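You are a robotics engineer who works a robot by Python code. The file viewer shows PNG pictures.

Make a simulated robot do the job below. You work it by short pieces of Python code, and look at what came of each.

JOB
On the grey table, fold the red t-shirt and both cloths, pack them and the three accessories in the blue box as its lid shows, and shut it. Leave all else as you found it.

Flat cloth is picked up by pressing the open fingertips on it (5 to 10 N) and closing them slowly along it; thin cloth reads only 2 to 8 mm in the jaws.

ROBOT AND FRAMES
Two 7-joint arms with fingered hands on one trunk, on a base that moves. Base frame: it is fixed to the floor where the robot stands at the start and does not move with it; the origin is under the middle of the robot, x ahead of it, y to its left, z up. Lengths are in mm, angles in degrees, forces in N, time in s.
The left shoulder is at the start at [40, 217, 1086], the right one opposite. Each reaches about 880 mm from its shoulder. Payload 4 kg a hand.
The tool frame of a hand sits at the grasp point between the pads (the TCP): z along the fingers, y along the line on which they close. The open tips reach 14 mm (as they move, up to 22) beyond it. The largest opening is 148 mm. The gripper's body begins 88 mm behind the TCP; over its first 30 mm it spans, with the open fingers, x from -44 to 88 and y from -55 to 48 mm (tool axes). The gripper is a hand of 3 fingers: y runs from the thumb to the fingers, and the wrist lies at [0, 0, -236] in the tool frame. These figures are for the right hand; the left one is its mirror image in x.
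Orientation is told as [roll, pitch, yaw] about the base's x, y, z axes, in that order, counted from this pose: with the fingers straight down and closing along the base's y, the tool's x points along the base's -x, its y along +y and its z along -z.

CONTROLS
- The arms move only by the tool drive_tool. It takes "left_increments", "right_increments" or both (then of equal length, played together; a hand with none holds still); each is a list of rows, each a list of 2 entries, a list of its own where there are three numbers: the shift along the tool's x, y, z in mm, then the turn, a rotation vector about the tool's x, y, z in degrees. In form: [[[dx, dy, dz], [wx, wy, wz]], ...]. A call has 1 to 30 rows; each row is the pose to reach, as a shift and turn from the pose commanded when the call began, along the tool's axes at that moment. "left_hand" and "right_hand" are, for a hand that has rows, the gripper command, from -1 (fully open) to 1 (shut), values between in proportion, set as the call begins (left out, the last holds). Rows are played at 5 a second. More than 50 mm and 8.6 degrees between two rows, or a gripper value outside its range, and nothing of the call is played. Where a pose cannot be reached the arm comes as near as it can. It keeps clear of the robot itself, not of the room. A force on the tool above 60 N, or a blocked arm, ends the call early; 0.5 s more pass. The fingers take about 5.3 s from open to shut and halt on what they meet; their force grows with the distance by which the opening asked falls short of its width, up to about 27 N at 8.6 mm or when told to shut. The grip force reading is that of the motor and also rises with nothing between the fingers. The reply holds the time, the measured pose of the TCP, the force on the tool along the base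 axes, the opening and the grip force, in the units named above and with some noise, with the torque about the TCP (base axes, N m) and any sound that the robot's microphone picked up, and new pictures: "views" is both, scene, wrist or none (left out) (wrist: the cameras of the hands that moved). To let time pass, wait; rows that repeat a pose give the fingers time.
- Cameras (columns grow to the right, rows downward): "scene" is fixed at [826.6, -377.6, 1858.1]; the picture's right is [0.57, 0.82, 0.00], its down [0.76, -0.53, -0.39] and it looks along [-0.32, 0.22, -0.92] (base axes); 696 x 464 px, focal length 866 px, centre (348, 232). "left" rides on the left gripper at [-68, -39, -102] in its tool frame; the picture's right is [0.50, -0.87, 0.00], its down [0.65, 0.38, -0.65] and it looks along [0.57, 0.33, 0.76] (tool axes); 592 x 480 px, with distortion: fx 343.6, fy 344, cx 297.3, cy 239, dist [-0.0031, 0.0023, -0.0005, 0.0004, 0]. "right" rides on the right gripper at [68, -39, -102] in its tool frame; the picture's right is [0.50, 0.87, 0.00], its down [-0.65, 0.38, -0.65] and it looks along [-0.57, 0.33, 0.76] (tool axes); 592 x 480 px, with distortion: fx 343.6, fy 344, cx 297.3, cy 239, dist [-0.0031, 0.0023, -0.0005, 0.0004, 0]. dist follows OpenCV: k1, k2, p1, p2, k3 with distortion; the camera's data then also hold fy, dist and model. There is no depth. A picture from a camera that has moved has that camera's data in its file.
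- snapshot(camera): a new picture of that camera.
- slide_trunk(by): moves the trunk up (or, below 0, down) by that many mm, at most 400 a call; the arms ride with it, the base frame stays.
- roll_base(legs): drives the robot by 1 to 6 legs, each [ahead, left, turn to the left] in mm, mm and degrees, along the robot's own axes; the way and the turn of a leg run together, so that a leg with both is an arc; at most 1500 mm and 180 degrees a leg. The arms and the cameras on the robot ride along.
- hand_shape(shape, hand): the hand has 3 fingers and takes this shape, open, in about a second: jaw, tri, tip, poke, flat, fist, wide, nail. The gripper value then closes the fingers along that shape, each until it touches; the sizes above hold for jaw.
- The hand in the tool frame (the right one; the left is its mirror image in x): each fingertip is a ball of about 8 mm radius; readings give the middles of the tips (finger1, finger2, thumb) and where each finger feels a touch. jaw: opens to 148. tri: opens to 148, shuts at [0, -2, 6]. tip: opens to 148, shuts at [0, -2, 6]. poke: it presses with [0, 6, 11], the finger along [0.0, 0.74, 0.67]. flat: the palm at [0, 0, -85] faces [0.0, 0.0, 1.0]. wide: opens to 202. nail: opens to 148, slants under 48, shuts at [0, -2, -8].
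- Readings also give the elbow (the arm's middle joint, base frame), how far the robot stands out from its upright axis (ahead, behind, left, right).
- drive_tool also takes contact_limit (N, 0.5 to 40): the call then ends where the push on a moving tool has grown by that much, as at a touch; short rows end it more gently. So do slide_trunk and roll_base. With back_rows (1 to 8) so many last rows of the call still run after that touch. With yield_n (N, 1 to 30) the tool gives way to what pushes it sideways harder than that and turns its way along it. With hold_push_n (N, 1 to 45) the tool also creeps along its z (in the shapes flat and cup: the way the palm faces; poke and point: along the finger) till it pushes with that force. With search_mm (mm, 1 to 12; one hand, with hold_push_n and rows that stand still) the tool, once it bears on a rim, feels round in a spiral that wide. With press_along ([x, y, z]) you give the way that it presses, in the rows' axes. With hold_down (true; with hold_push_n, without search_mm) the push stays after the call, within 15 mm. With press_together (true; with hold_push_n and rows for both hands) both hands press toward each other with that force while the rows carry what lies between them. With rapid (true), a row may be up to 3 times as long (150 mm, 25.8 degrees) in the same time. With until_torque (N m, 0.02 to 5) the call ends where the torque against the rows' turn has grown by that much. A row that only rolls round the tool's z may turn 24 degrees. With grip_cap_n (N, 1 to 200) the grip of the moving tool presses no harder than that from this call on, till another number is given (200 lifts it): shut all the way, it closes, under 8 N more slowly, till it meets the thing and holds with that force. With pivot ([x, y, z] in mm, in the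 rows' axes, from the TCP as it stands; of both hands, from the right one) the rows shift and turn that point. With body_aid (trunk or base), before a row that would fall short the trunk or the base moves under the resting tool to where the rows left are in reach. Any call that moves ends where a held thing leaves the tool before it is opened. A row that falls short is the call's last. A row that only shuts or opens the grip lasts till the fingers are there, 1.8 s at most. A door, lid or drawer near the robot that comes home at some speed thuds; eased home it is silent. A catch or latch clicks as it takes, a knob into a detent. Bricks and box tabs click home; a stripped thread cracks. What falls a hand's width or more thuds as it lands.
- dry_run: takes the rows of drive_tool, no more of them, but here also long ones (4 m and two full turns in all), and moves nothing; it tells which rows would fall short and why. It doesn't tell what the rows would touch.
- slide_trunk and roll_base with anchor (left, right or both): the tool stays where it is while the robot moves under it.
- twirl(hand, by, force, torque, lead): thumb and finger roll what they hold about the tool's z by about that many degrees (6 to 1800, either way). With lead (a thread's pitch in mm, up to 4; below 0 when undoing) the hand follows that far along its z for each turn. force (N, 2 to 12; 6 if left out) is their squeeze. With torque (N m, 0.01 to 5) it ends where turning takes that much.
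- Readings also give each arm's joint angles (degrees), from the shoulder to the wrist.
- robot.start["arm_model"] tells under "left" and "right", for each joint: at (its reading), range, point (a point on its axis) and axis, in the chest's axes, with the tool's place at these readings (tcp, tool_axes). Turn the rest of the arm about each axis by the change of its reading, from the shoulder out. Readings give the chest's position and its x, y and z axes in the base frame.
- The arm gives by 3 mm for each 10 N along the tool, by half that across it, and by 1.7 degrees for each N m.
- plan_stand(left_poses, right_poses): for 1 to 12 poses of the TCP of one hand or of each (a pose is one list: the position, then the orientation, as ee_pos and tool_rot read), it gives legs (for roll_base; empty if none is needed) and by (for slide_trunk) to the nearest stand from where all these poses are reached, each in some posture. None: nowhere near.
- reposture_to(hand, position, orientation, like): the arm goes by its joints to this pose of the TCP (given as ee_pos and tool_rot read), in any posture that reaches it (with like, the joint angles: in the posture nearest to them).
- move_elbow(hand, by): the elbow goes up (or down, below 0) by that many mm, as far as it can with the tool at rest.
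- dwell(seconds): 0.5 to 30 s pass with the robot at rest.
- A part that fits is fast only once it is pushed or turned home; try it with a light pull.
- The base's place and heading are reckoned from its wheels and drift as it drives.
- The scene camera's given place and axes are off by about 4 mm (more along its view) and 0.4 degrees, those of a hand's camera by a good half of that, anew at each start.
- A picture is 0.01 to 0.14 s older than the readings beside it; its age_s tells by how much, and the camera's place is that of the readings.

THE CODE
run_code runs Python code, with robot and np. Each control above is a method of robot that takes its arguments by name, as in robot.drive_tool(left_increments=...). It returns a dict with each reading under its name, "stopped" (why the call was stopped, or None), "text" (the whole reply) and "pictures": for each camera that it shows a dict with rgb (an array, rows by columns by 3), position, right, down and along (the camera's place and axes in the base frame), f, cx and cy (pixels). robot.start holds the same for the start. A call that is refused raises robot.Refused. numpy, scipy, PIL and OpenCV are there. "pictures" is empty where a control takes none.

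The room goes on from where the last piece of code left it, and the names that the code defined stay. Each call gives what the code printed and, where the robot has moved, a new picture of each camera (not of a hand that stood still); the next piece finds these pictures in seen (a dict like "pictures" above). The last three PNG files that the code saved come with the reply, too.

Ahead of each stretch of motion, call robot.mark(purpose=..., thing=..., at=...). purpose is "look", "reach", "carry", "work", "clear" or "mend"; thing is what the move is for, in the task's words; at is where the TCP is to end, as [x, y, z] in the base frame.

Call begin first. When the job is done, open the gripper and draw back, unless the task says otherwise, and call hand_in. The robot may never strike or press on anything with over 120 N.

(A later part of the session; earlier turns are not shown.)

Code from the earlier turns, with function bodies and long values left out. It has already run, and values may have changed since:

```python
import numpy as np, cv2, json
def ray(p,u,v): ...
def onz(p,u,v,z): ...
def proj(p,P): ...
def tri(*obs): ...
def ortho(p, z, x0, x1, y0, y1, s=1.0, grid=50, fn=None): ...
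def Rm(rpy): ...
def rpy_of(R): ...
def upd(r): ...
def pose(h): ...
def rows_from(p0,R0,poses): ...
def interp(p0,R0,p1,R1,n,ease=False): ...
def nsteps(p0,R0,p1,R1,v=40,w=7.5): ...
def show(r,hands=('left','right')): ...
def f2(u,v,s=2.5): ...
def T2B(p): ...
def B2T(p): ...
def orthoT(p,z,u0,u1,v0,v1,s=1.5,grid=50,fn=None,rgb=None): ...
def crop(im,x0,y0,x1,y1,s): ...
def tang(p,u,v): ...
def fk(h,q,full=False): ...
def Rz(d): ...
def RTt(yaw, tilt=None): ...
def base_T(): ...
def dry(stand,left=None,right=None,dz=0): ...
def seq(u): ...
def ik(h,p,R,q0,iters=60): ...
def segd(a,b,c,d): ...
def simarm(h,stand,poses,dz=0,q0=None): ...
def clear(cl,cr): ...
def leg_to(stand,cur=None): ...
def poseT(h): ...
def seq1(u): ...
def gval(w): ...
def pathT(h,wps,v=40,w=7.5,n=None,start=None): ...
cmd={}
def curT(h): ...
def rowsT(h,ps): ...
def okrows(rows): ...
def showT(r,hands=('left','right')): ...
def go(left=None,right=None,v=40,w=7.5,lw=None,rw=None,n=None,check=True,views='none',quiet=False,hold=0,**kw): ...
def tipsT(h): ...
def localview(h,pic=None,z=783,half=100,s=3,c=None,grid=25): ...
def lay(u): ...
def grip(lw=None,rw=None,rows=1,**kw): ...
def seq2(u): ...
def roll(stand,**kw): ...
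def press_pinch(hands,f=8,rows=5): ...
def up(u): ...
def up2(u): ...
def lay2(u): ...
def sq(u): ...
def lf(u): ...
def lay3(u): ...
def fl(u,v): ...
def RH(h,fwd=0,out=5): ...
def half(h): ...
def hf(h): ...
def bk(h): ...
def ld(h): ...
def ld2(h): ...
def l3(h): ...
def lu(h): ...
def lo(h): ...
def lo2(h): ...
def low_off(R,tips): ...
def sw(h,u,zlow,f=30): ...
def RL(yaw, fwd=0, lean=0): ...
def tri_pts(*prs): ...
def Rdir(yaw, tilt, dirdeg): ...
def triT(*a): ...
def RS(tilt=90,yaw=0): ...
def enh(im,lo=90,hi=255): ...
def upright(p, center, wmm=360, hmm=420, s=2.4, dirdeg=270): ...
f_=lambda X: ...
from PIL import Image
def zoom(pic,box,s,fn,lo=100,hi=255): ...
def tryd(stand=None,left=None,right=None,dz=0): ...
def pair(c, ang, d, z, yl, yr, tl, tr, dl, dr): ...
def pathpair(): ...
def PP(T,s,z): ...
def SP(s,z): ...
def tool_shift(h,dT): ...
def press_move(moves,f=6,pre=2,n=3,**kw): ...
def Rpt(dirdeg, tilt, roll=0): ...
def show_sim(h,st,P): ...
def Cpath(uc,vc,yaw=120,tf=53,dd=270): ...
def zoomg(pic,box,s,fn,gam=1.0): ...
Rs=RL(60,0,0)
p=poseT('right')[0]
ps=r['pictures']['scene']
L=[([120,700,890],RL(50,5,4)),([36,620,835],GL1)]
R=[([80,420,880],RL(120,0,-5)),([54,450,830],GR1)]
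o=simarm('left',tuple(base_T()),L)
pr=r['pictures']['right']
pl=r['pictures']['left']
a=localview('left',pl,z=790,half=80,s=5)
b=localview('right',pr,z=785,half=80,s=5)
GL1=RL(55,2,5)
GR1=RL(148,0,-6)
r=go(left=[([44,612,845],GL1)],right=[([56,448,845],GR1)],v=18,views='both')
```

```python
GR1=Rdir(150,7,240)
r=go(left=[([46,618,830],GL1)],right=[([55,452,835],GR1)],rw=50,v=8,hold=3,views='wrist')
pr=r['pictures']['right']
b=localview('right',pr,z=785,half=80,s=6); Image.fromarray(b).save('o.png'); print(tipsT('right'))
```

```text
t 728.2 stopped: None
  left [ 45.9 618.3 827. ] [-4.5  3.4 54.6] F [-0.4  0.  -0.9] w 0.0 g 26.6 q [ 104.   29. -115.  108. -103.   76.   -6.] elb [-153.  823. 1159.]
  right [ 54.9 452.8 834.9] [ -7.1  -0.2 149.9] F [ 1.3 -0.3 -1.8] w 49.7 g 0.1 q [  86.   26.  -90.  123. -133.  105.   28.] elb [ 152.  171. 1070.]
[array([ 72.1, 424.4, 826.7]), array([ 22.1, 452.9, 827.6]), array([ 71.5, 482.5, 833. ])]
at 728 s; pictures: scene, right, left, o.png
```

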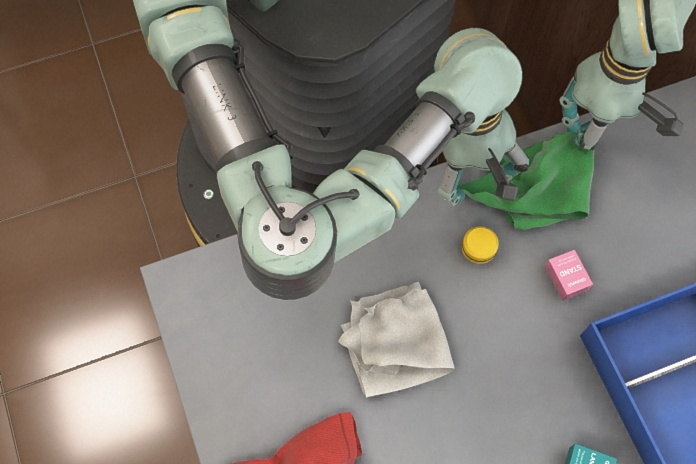

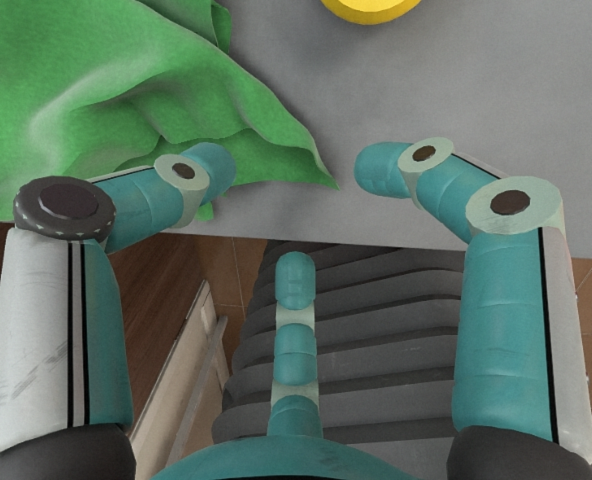

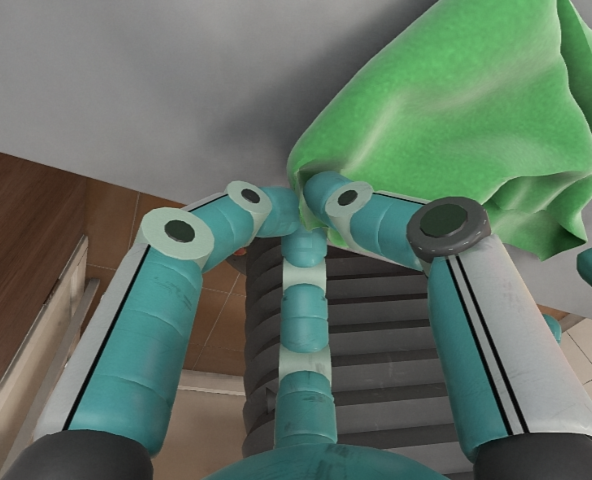

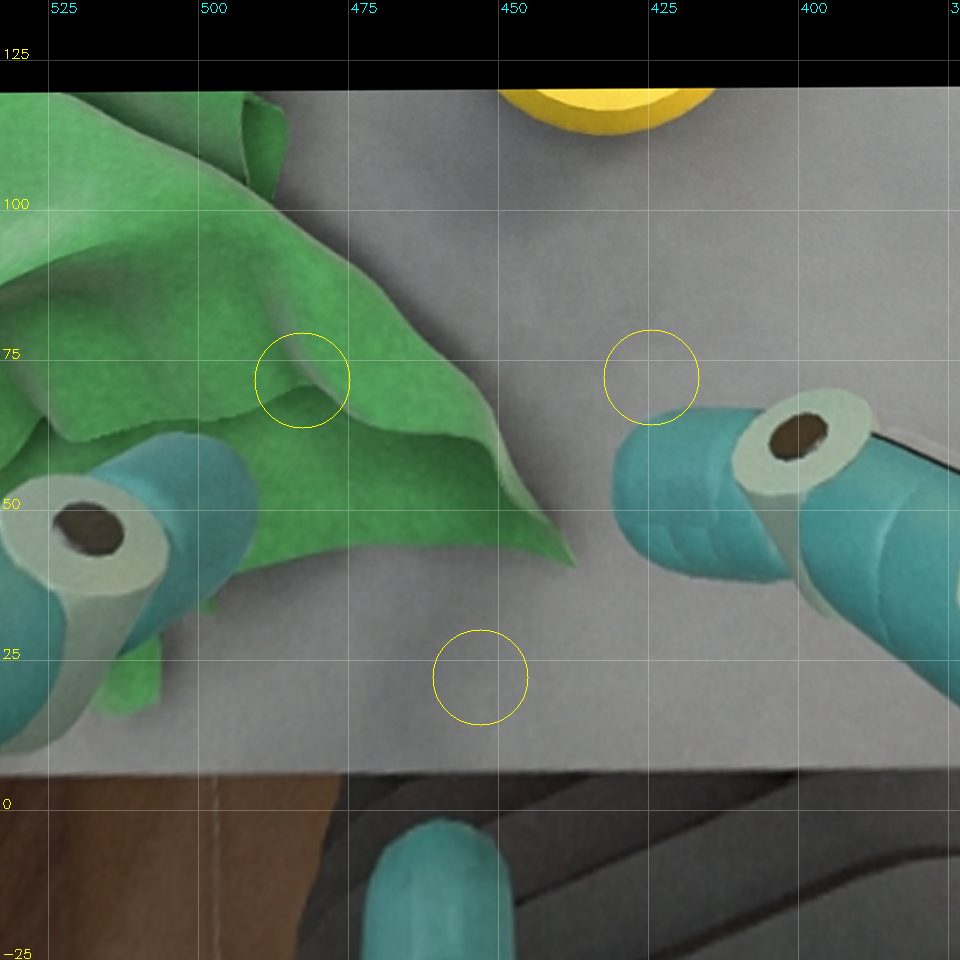

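```python
GR1=Rdir(150,5,240)
r=go(right=[([55,458,822],GR1),([55,458,802],GR1)],rw=45,v=10,quiet=True)
r=press_pinch(['right'],f=7,rows=4)
r=go(left=[([48,618,850],GL1)],right=[([56,450,850],GR1)],v=18,views='both')
print(r['left_fingertips'],r['right_fingertips'])
```

```text
t 730.5 stopped: None
  right [ 54.8 459.3 796.1] [ -5.    0.1 149.9] F [ 0.8 -1.   9.4] w 46.4 g 0.0 q [  83.   24.  -93.  119. -136.  103.   27.] elb [ 149.  183. 1047.]
t 734.1 stopped: None
  right [ 54.5 459.6 795.7] [ -5.1   0.  150. ] F [-0.2  0.7  4.9] w 0.0 g 26.7 q [  83.   24.  -93.  119. -136.  103.   27.] elb [ 149.  183. 1047.]
[[[8.1, 4.9, 6.4], [-4.7, 3.1, 5.6], [0.3, -3.9, 5.6]]]
t 735.4 stopped: None
  left [ 48.2 618.2 846.3] [-4.5  3.4 54.6] F [ 0.4  0.5 -0.5] w 0.0 g 26.3 q [ 106.   29. -114.  108. -101.   77.   -8.] elb [-156.  821. 1171.]
  right [ 56.5 449.8 846.3] [ -5.1   0.1 149.9] F [ 1.8 -0.1 -2.7] w 0.0 g 26.8 q [  88.   25.  -90.  121. -130.  107.   26.] elb [ 153.  173. 1082.]
[[-2.3, 6.6, 3.8], [5.9, 3.6, 6.6], [0.1, -8.2, 5.9]] [[8.1, 4.9, 6.4], [-4.9, 3.7, 6.6], [0.3, -3.9, 5.6]]
at 735 s; pictures: scene, right, left
```

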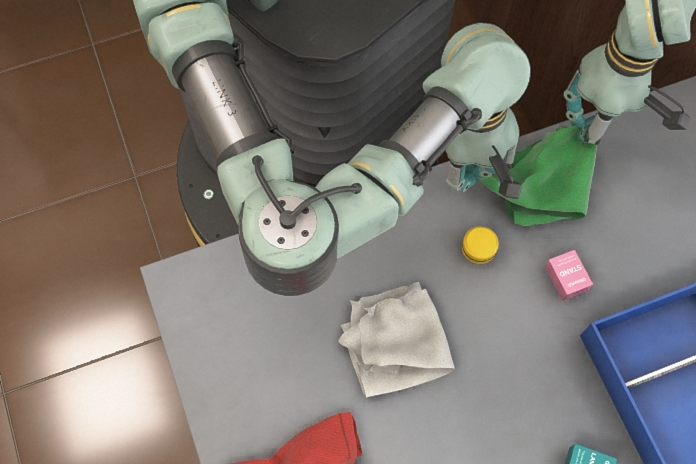

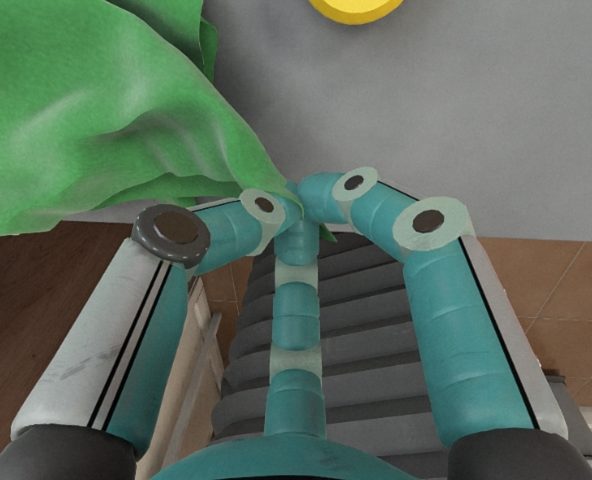

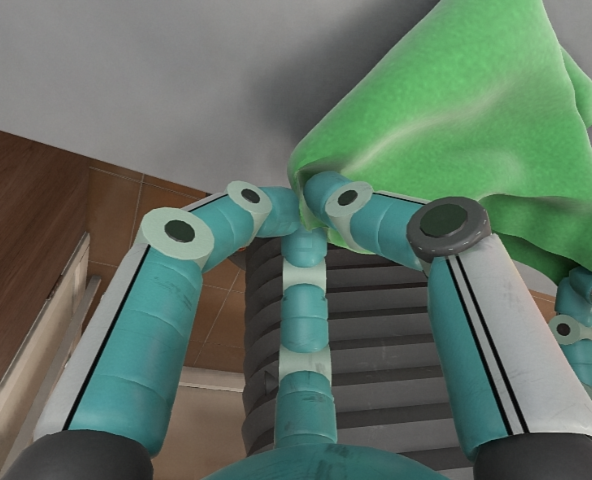

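```python
robot.mark(purpose='mend', thing='green cloth', at=T2B([55,450,1045]).tolist())
GL2=RL(52,0,4); GR2=RL(143,0,-4)
r=go(left=[([58,620,940],GL2),([56,622,1045],GL2)],right=[([60,448,940],GR2),([56,446,1045],GR2)],v=30,views='both')
print(r['left_fingertips'],r['right_fingertips'])
```

```text
t 738.2 stopped: None
  left [  57.   622.7 1041.8] [-2.5  3.6 51.6] F [ 0.1 -0.3 -0.9] w 0.0 g 27.3 q [ 125.   26. -109.   94.  -87.  101.  -32.] elb [-184.  788. 1281.]
  right [  57.1  445.3 1041.4] [ -3.2  -2.7 142.9] F [ 1.1 -0.  -2.4] w 0.0 g 27.3 q [ 109.   25.  -78.  110. -110.  121.   19.] elb [ 134.  167. 1211.]
[[-2.3, 6.6, 3.8], [5.9, 3.6, 6.6], [0.1, -8.2, 5.9]] [[8.1, 4.9, 6.4], [-4.8, 3.3, 7.2], [0.3, -3.9, 5.6]]
at 738 s; pictures: scene, right, left
```

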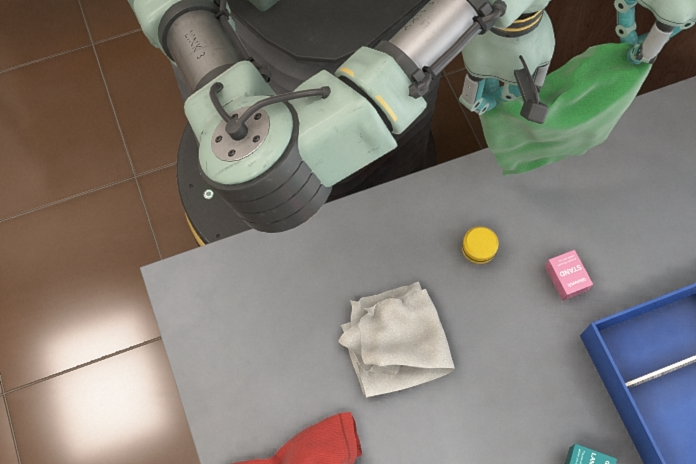

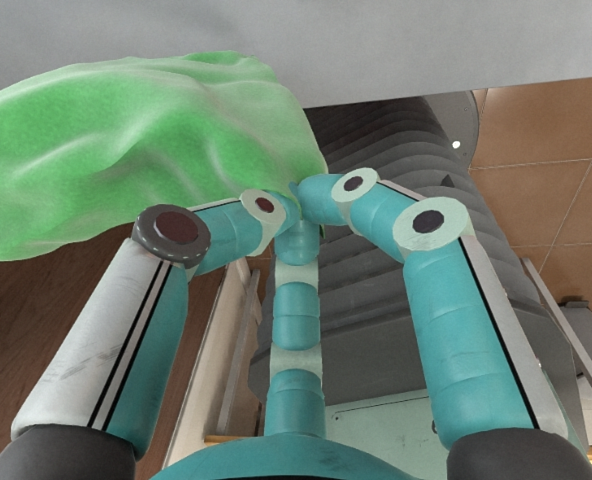

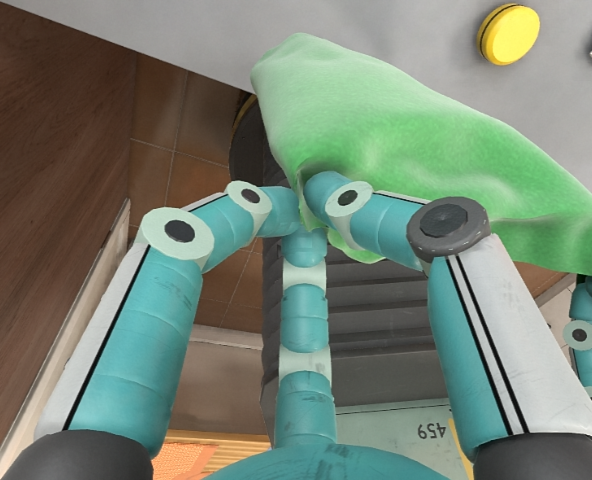

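```python
robot.mark(purpose='carry', thing='green cloth', at=T2B([-30,-8,1040]).tolist())
r=roll((-415,140,0))
cmd.pop('left',None); cmd.pop('right',None)
GL3=RL(50,0,2); GR3=RL(140,0,-2)
r=go(left=[([10,200,1042],GL3)],right=[([10,5,1042],GR3)],v=24,views='both')
print(r['left_fingertips'],r['right_fingertips'])
```

```text
t 740.5 stopped: None
  left [  57.4  254.8 1042.5] [-2.5  3.4 29.2] F [-0.3 -0.1 -1.1] w 0.0 g 26.7 q [ 125.   26. -109.   94.  -87.  101.  -32.] elb [-101.  501. 1281.]
  right [ -10.2   90.  1041.9] [ -3.4  -2.7 120.5] F [ 1.1 -0.7 -2.4] w 0.0 g 27.5 q [ 109.   25.  -78.  110. -110.  121.   19.] elb [ -44. -195. 1211.]
base [-415.4  141.9    1.7]
t 742.4 stopped: None
  left [  10.9  201.2 1041.4] [-1.4  1.8 49.9] F [ 0.3  0.4 -0.3] w 0.0 g 27.1 q [ 126.   21. -104.  103.  -86.   98.    4.] elb [ -96.  470. 1295.]
  right [  10.7    5.8 1042.1] [ -1.3  -1.5 140.2] F [ 1.5  0.2 -1.4] w 0.0 g 27.2 q [ 114.   36.  -86.  110. -107.  122.  -15.] elb [ -80. -260. 1218.]
[[-2.3, 6.6, 3.8], [7.0, 2.5, 6.9], [0.1, -8.2, 5.9]] [[7.6, 3.9, 3.9], [-6.1, 4.0, 7.1], [0.3, -3.9, 5.6]]
at 742 s; pictures: scene, right, left
```

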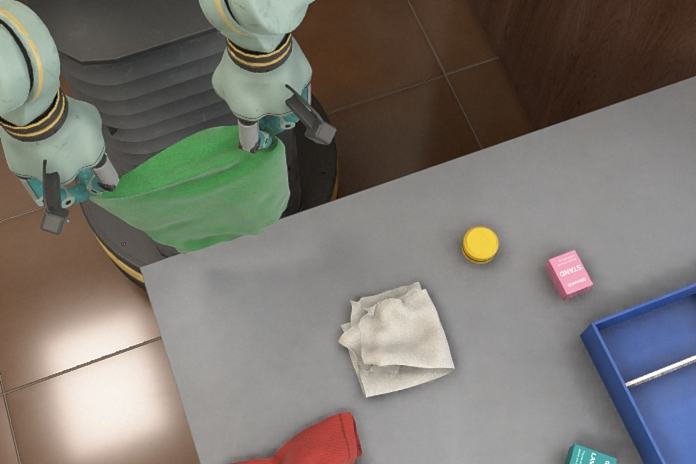

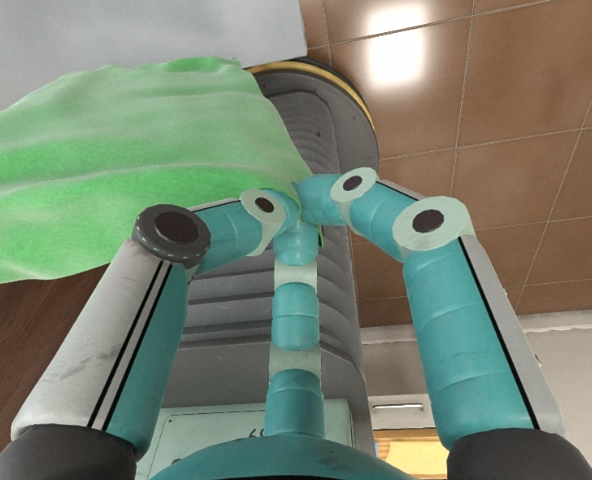

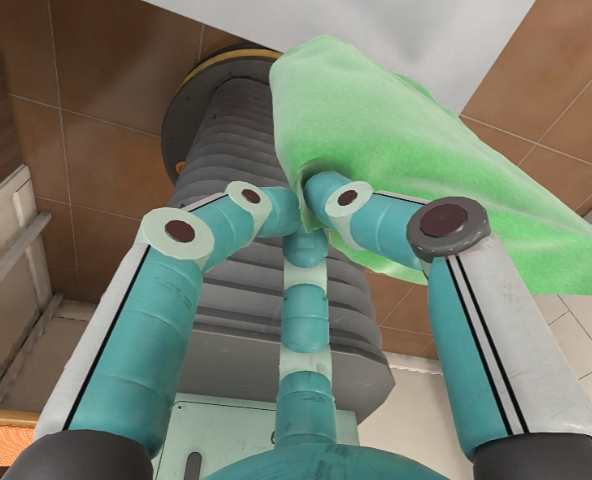

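```python
r=go(left=[([2,208,1042],GL3)],right=[([2,-4,1042],GR3)],v=5,views='both')
ps=r['pictures']['scene']; pr=r['pictures']['right']; pl=r['pictures']['left']
zoomg(ps,(60,110,320,270),5,'s.png')
```

```text
t 744.1 stopped: None
  left [   2.9  208.4 1041.8] [-1.4  1.9 49.9] F [ 0.1 -1.1 -1.1] w 0.0 g 26.9 q [ 127.   23. -104.  105.  -86.   97.    5.] elb [-101.  479. 1295.]
  right [   2.4   -2.3 1041.7] [ -1.4  -1.5 140.1] F [ 0.9  2.  -1.9] w 0.0 g 27.5 q [ 114.   38.  -85.  112. -107.  122.  -14.] elb [ -86. -270. 1217.]
at 744 s; pictures: scene, right, left, s.png
```

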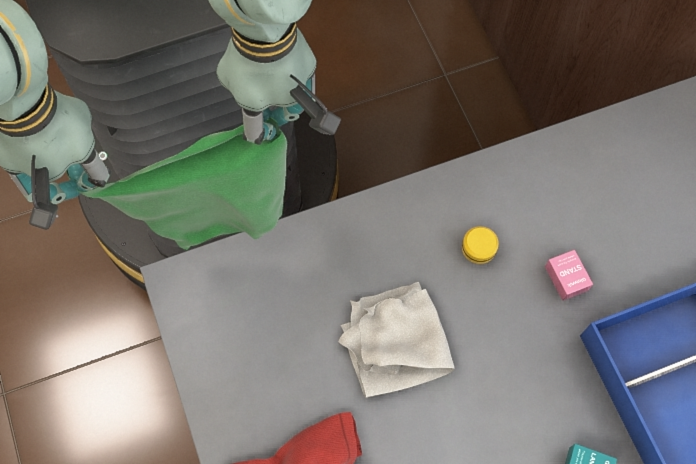

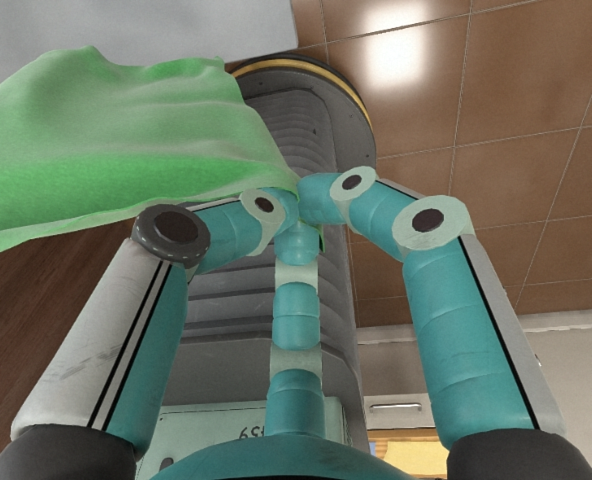

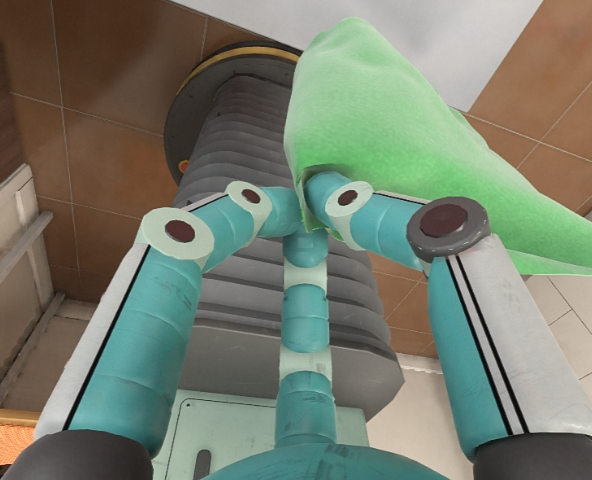

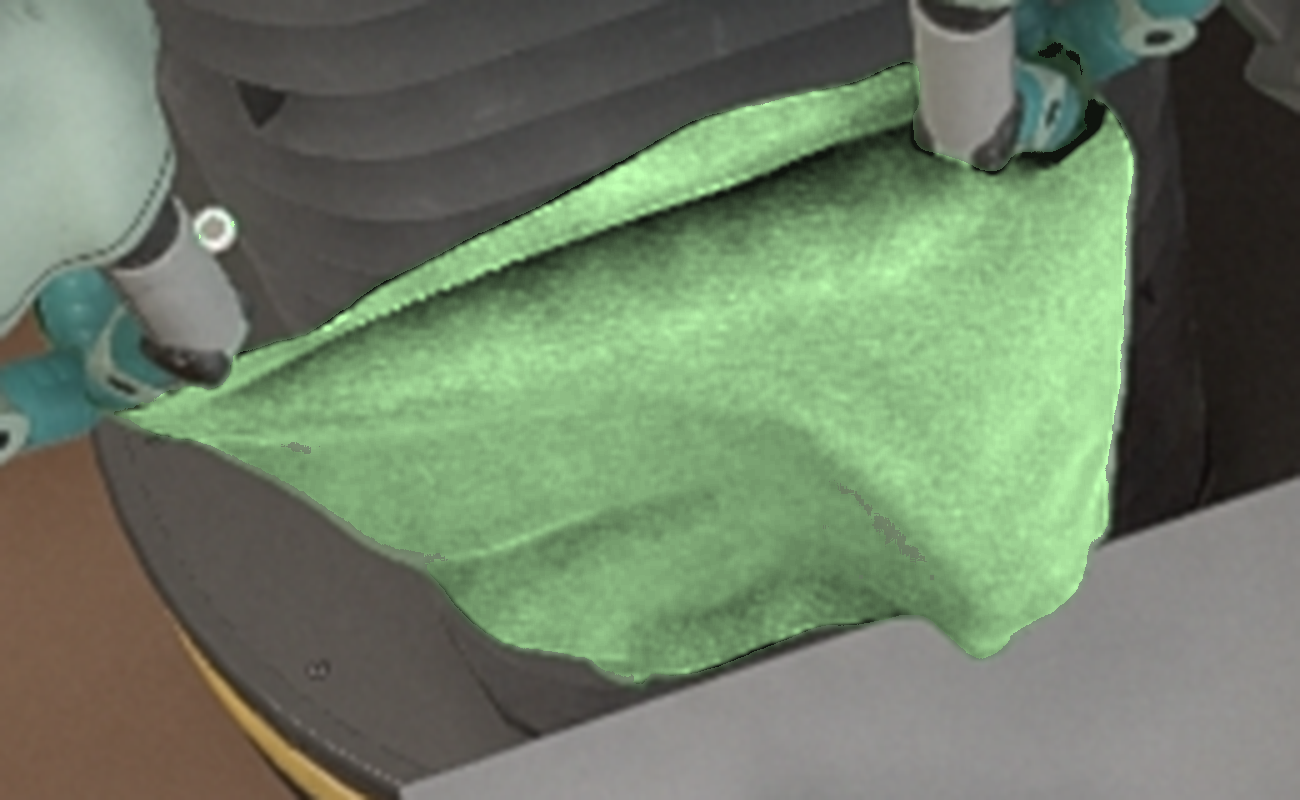

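```python
import inspect
print(base_T(), poseT('left'), poseT('right'))
from PIL import Image
for c in ('scene','left','right'):
    r=robot.snapshot(camera=c)
    p=r['pictures'][c]
    globals()['P_'+c]=p
    Image.fromarray(p['rgb']).save(f'/tmp/s_{c}.png')
print(r['text'][:1500])
```

```text
[-415.4  142.     1.8] (array([   2.9,  208.4, 1041.8]), array([[-0.6, -0.8, -0. ],
       [-0.8,  0.6, -0. ],
       [ 0. , -0. , -1. ]])) (array([   2.4,   -2.3, 1041.7]), array([[ 0.8, -0.6, -0. ],
       [-0.6, -0.8,  0. ],
       [-0. , -0. , -1. ]]))
taken
at 745 s; pictures: s_scene.png, s_left.png, s_right.png
```

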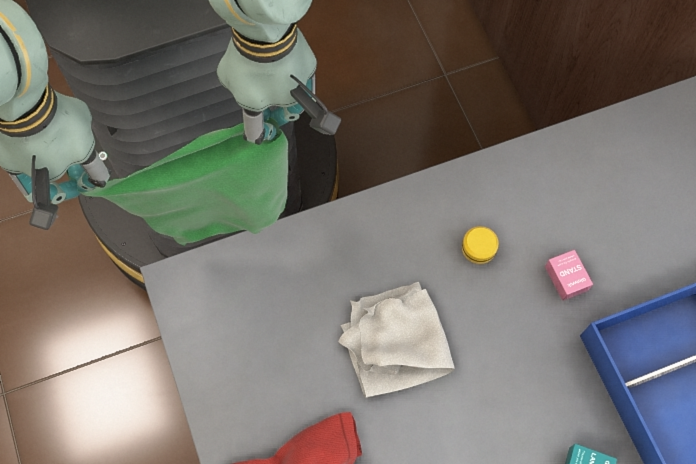

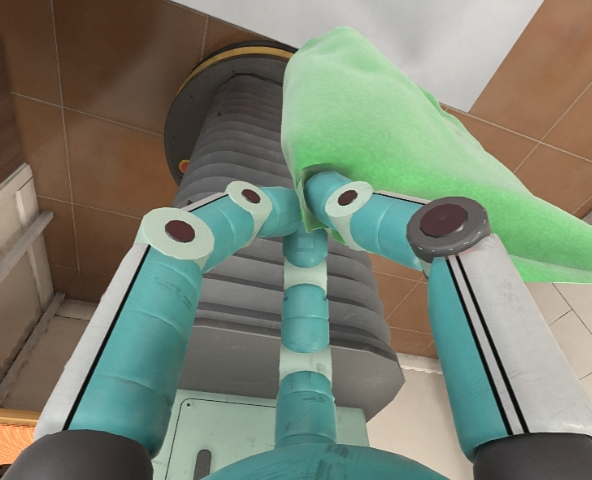

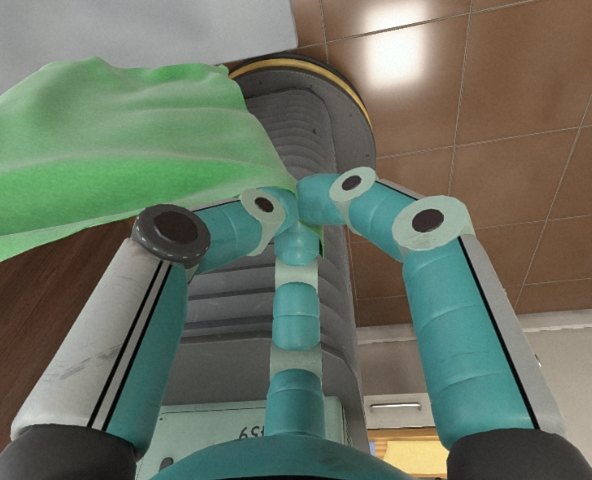

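```python
robot.mark(purpose='work',thing='green cloth',at=T2B([146,110,890]).tolist())
vl,vr=216,6
path=[(-20,1005),(-28,958),(25,950),(85,925),(125,903)]
r=go(left=[((u,vl,z),GL3) for u,z in path],right=[((u,vr,z),GR3) for u,z in path],v=22,views='both')
print(r['stopped'])
p=r['pictures']['scene']
zoom(p,(100,120,400,400),3,'/tmp/z1.png',0)
```

```text
t 748.5 stopped: None
  left [125.3 216.7 902.3] [-1.3  1.9 49.8] F [-0.4 -1.4 -1.7] w 0.0 g 27.0 q [ 109.   17. -112.   84.  -94.   88.   -6.] elb [ -41.  448. 1199.]
  right [125.9   7.1 902.6] [ -1.3  -1.6 140.1] F [ 1.1  1.1 -1.3] w 0.0 g 27.2 q [  98.   31.  -94.   91. -116.  107.  -24.] elb [ -40. -229. 1138.]
None
at 749 s; pictures: scene, right, left, z1.png
```

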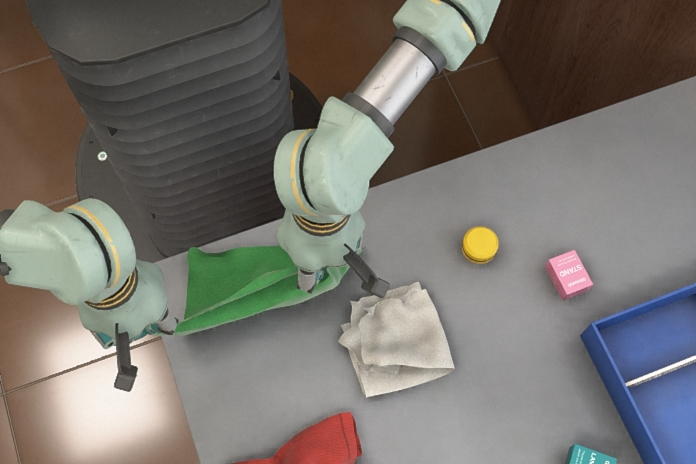

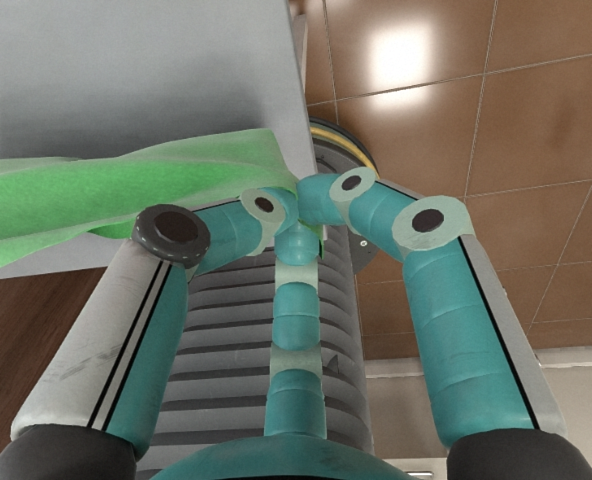

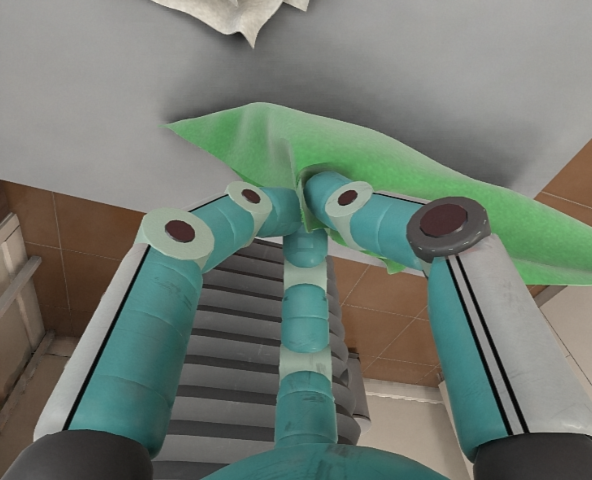

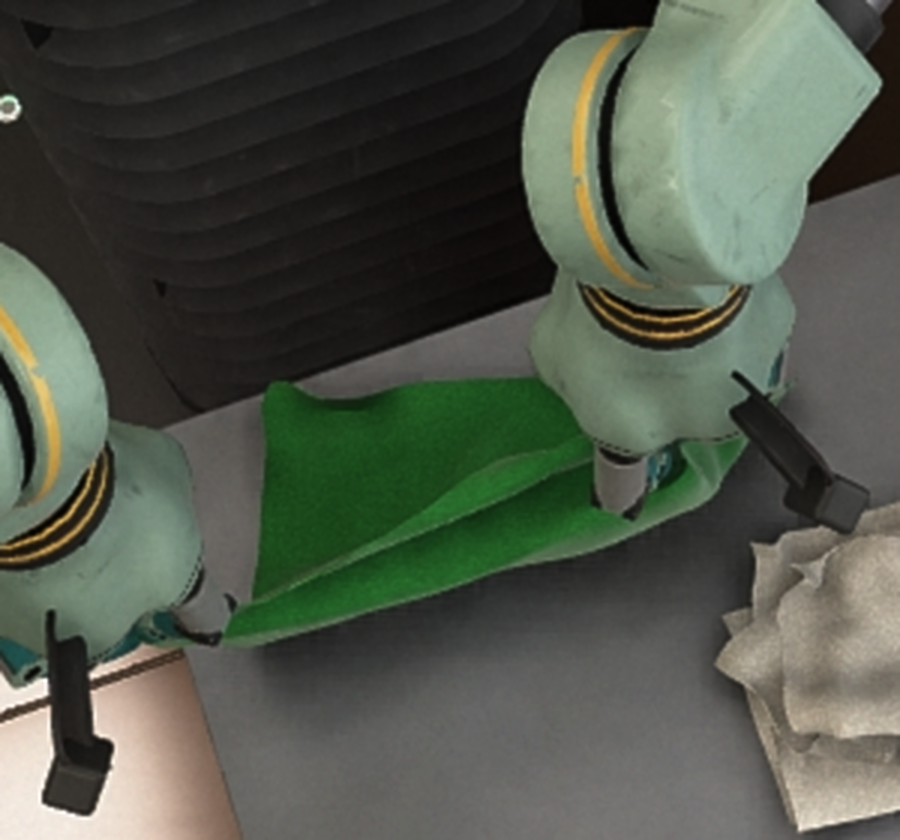

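```python
def oT(p,x,y,z=782):
    return np.round(B2T(onz(p,x,y,z)),1)
pl,pr,ps=seen['left'],seen['right'],seen['scene']
print('left bottom corner (left cam)',oT(pl,165,125))
print('left side pts',oT(pl,200,148),oT(pl,235,170),oT(pl,260,102))
print('right bottom corner (scene)',oT(ps,191,247),oT(ps,185,318))
print('bottom edge',oT(ps,215,253),oT(ps,245,247),oT(ps,280,246))
print('scene left tip', oT(ps,365,248))
print('tri left corner',triT((pl,165,125),(ps,365,248)))
print('right cam', oT(pr,270,128),oT(pr,298,180), oT(pr,110,238))
a=orthoT(ps,782,-50,300,-50,400,2,50,fn='/tmp/o1.png')
zoomg(pl,(140,80,592,320),2.2,'/tmp/z2.png')
zoomg(pr,(0,100,360,300),2.6,'/tmp/z3.png')
```

```text
left bottom corner (left cam) [ 83.4 289.  782. ]
left side pts [ 74.4 264.9 782. ] [ 65.2 238.3 782. ] [118.  234.5 782. ]
right bottom corner (scene) [ -2.6  70.5 782. ] [ 89.5  34.1 782. ]
bottom edge [ 17.2  97.8 782. ] [ 23.4 137.9 782. ] [ 38.9 182.1 782. ]
scene left tip [ 82.5 287.3 782. ]
tri left corner (array([ 81. , 288.9, 777.7]), [0.9, 0.9])
right cam [112.1  32.5 782. ] [ 69.3  20.7 782. ] [ 36.  195.1 782. ]
at 749 s; pictures: o1.png, z2.png, z3.png
```

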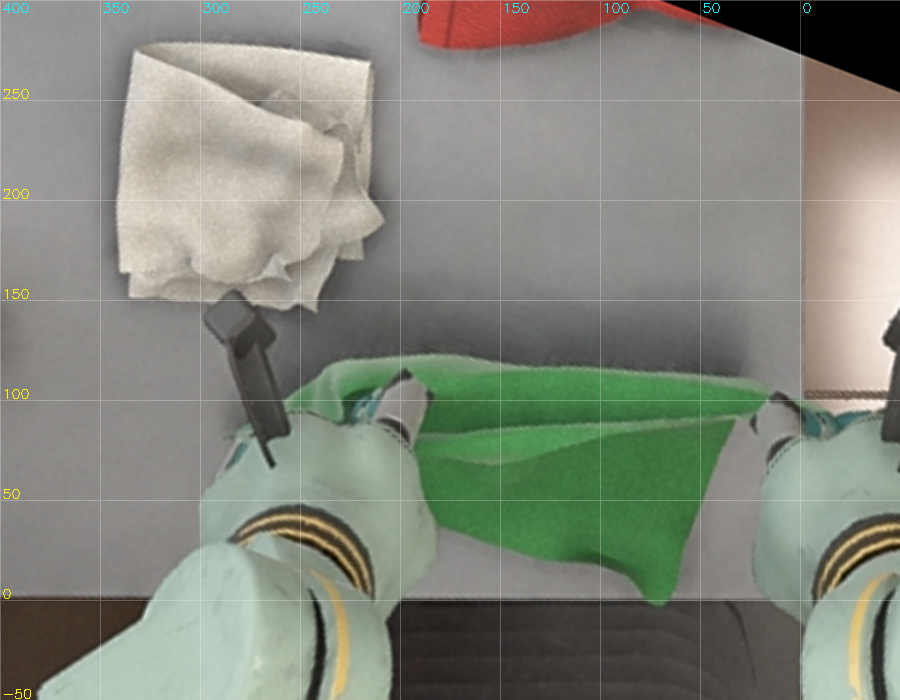

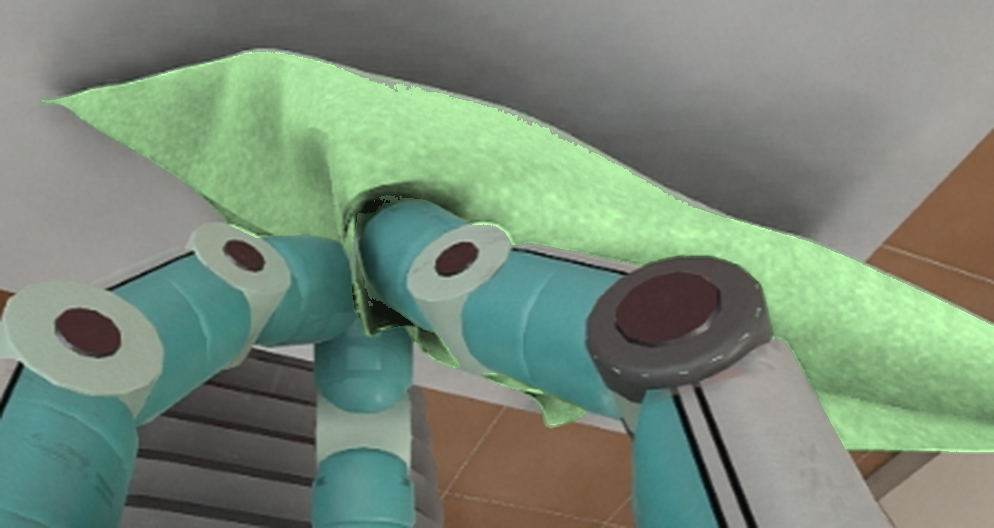

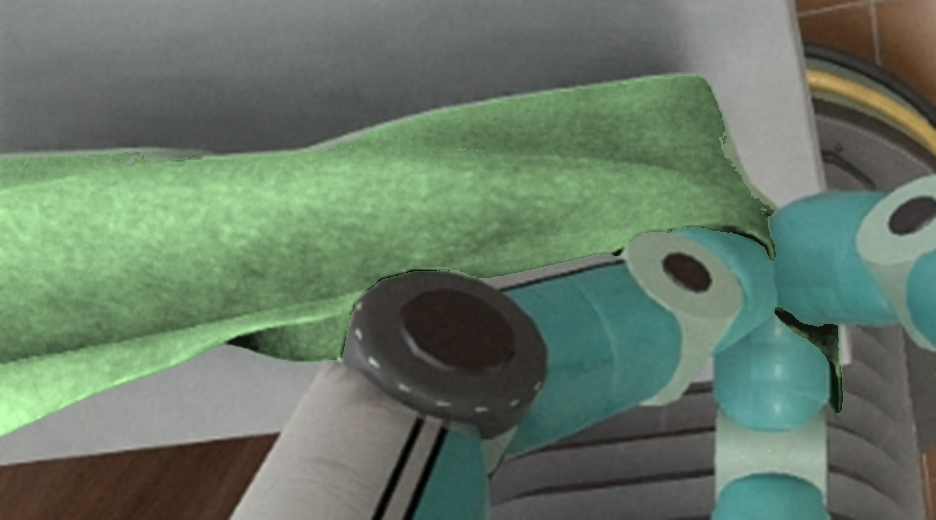

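```python
robot.mark(purpose='mend',thing='green cloth',at=T2B([220,15,822]).tolist())
L=[(130,214,902),(145,203,870),(160,192,826)]
R=[(168,12,903),(200,14,872),(222,15,824)]
r=go(left=[(p,GL3) for p in L],right=[(p,GR3) for p in R],v=22)
grip(46,46,rows=2)
r=go(left=[((150,205,880),GL3),((95,265,900),GL3)],right=[((210,15,880),GR3),((70,45,900),GR3)],v=35,views='both')
ps=r['pictures']['scene']
a=orthoT(ps,782,-50,300,-50,400,2,50,fn='/tmp/o1.png')
Image.fromarray(np.hstack([localview('left',r['pictures']['left'],c=(90,270),half=90,s=3),localview('right',r['pictures']['right'],c=(50,70),half=90,s=3)])).save('/tmp/z2.png')
```

```text
t 750.8 stopped: None
  left [160.6 193.1 825.6] [-1.3  1.9 49.8] F [-0.3  0.8 -0.5] w 0.0 g 27.1 q [ 100.   10. -114.   72.  -96.   83.   -9.] elb [ -21.  406. 1141.]
  right [223.1  15.5 823.4] [ -1.4  -1.2 140. ] F [ 1.6 -0.1 -1.5] w 0.0 g 27.2 q [  90.   18.  -98.   58. -115.   99.  -40.] elb [ -11. -150. 1091.]
t 752.3 stopped: None
  left [160.7 192.9 825.2] [-1.4  1.9 49.9] F [-0.1  0.6 -0.3] w 47.0 g 0.0 q [ 100.   10. -114.   72.  -96.   83.   -9.] elb [ -21.  406. 1141.]
  right [222.9  15.7 823.4] [ -1.4  -1.2 140. ] F [ 1.4  0.  -2. ] w 45.4 g 0.0 q [  90.   18.  -97.   58. -115.   99.  -40.] elb [ -11. -150. 1090.]
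t 754.2 stopped: None
  left [ 95.6 266.2 899.4] [-1.5  1.9 49.9] F [ 0.4  1.6 -0.8] w 47.0 g 0.0 q [ 112.   26. -115.   96.  -95.   85.   -3.] elb [ -63.  500. 1206.]
  right [ 70.9  45.8 899.5] [ -1.4  -1.1 140. ] F [ 1.5 -0.9 -2.6] w 45.1 g 0.1 q [  97.   30.  -91.  103. -118.  108.  -10.] elb [ -37. -222. 1132.]
at 754 s; pictures: scene, right, left, o1.png, z2.png
```

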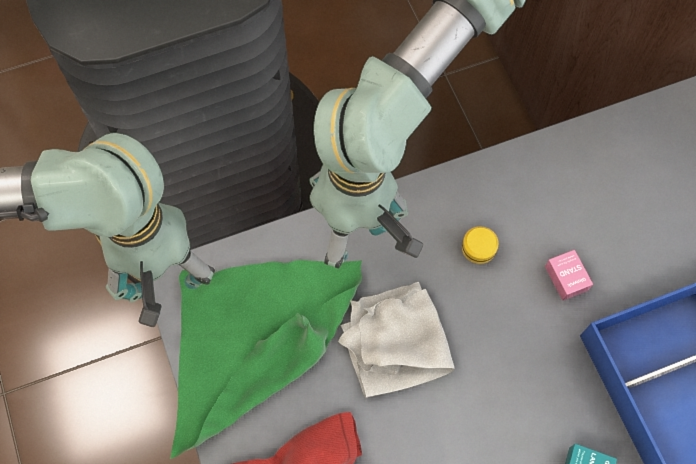

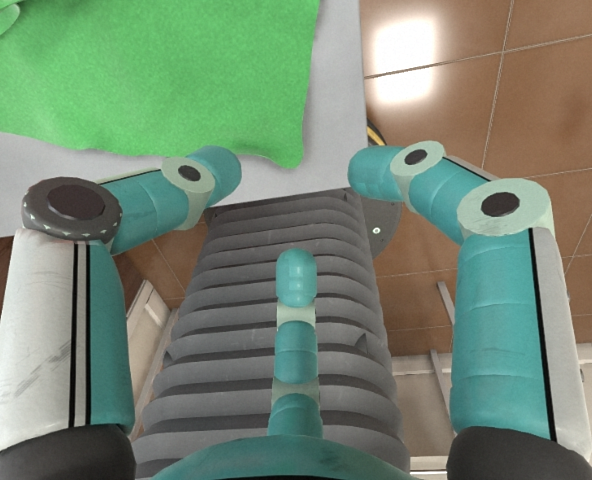

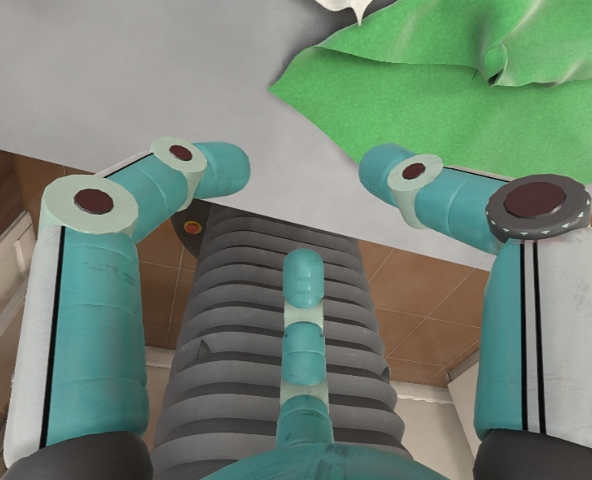

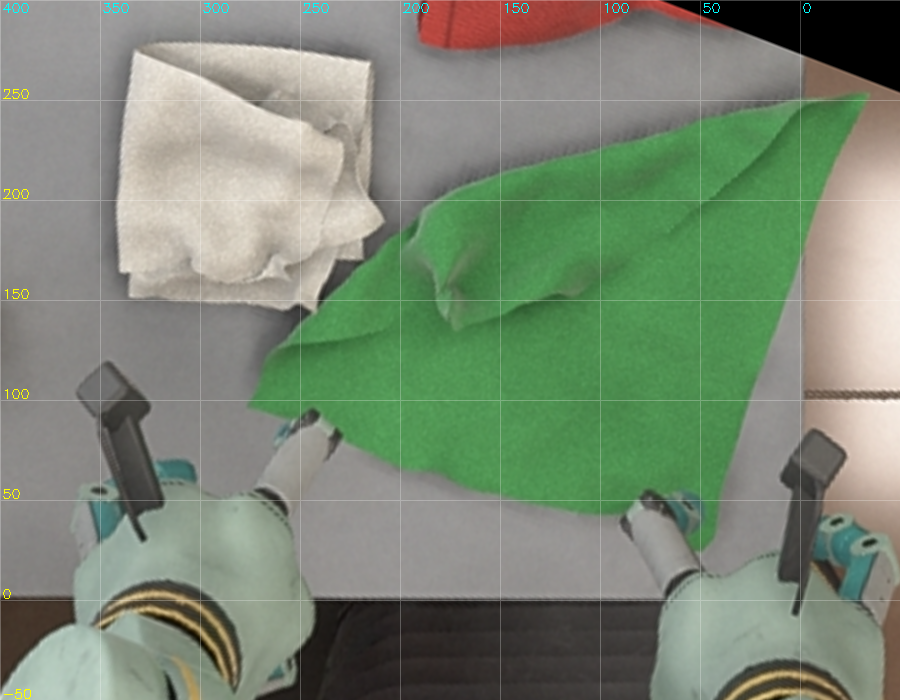

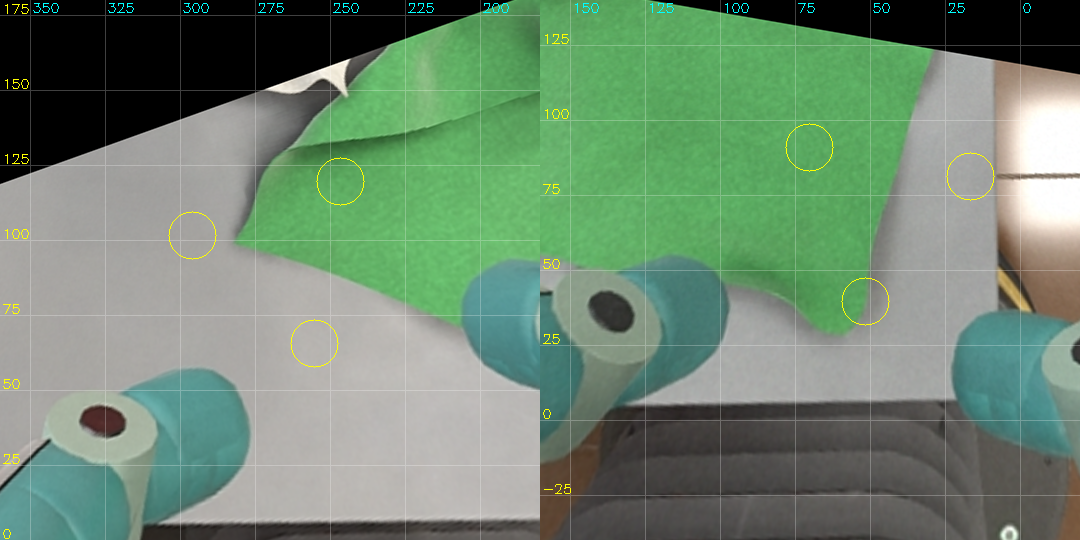

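```python
robot.mark(purpose='reach',thing='green cloth',at=T2B([107,264,800]).tolist())
GL4=RL(25,0,2); GR4=RL(120,0,-2)
r=go(left=[((107,264,803),GL4)],right=[((46,67,803),GR4)],v=30,lw=42,rw=42,views='wrist')
Image.fromarray(np.hstack([localview('left',r['pictures']['left'],half=70,s=4),localview('right',r['pictures']['right'],half=70,s=4)])).save('/tmp/z2.png')
print(tipsT('left'),tipsT('right'))
```

```text
t 755.6 stopped: None
  left [107.9 265.6 802.2] [-1.9  0.8 25. ] F [-0.4  0.3 -0.7] w 41.6 g 0.1 q [ 101.   23. -118.   92. -100.   76.  -24.] elb [ -42.  489. 1147.]
  right [ 46.3  68.  802.5] [ -0.8  -1.7 119.9] F [ 1.3 -0.4 -1.2] w 42.4 g 0.1 q [  84.   28.  -92.  107. -128.  103.   19.] elb [ -30. -210. 1057.]
[array([124.7, 289.1, 795.1]), array([ 79.3, 267.6, 796.5]), array([119.9, 238.7, 797.3])] [array([ 47.1,  39.8, 794.9]), array([ 21.7,  83. , 798.2]), array([ 71.6,  82.8, 796.7])]
at 756 s; pictures: scene, right, left, z2.png
```

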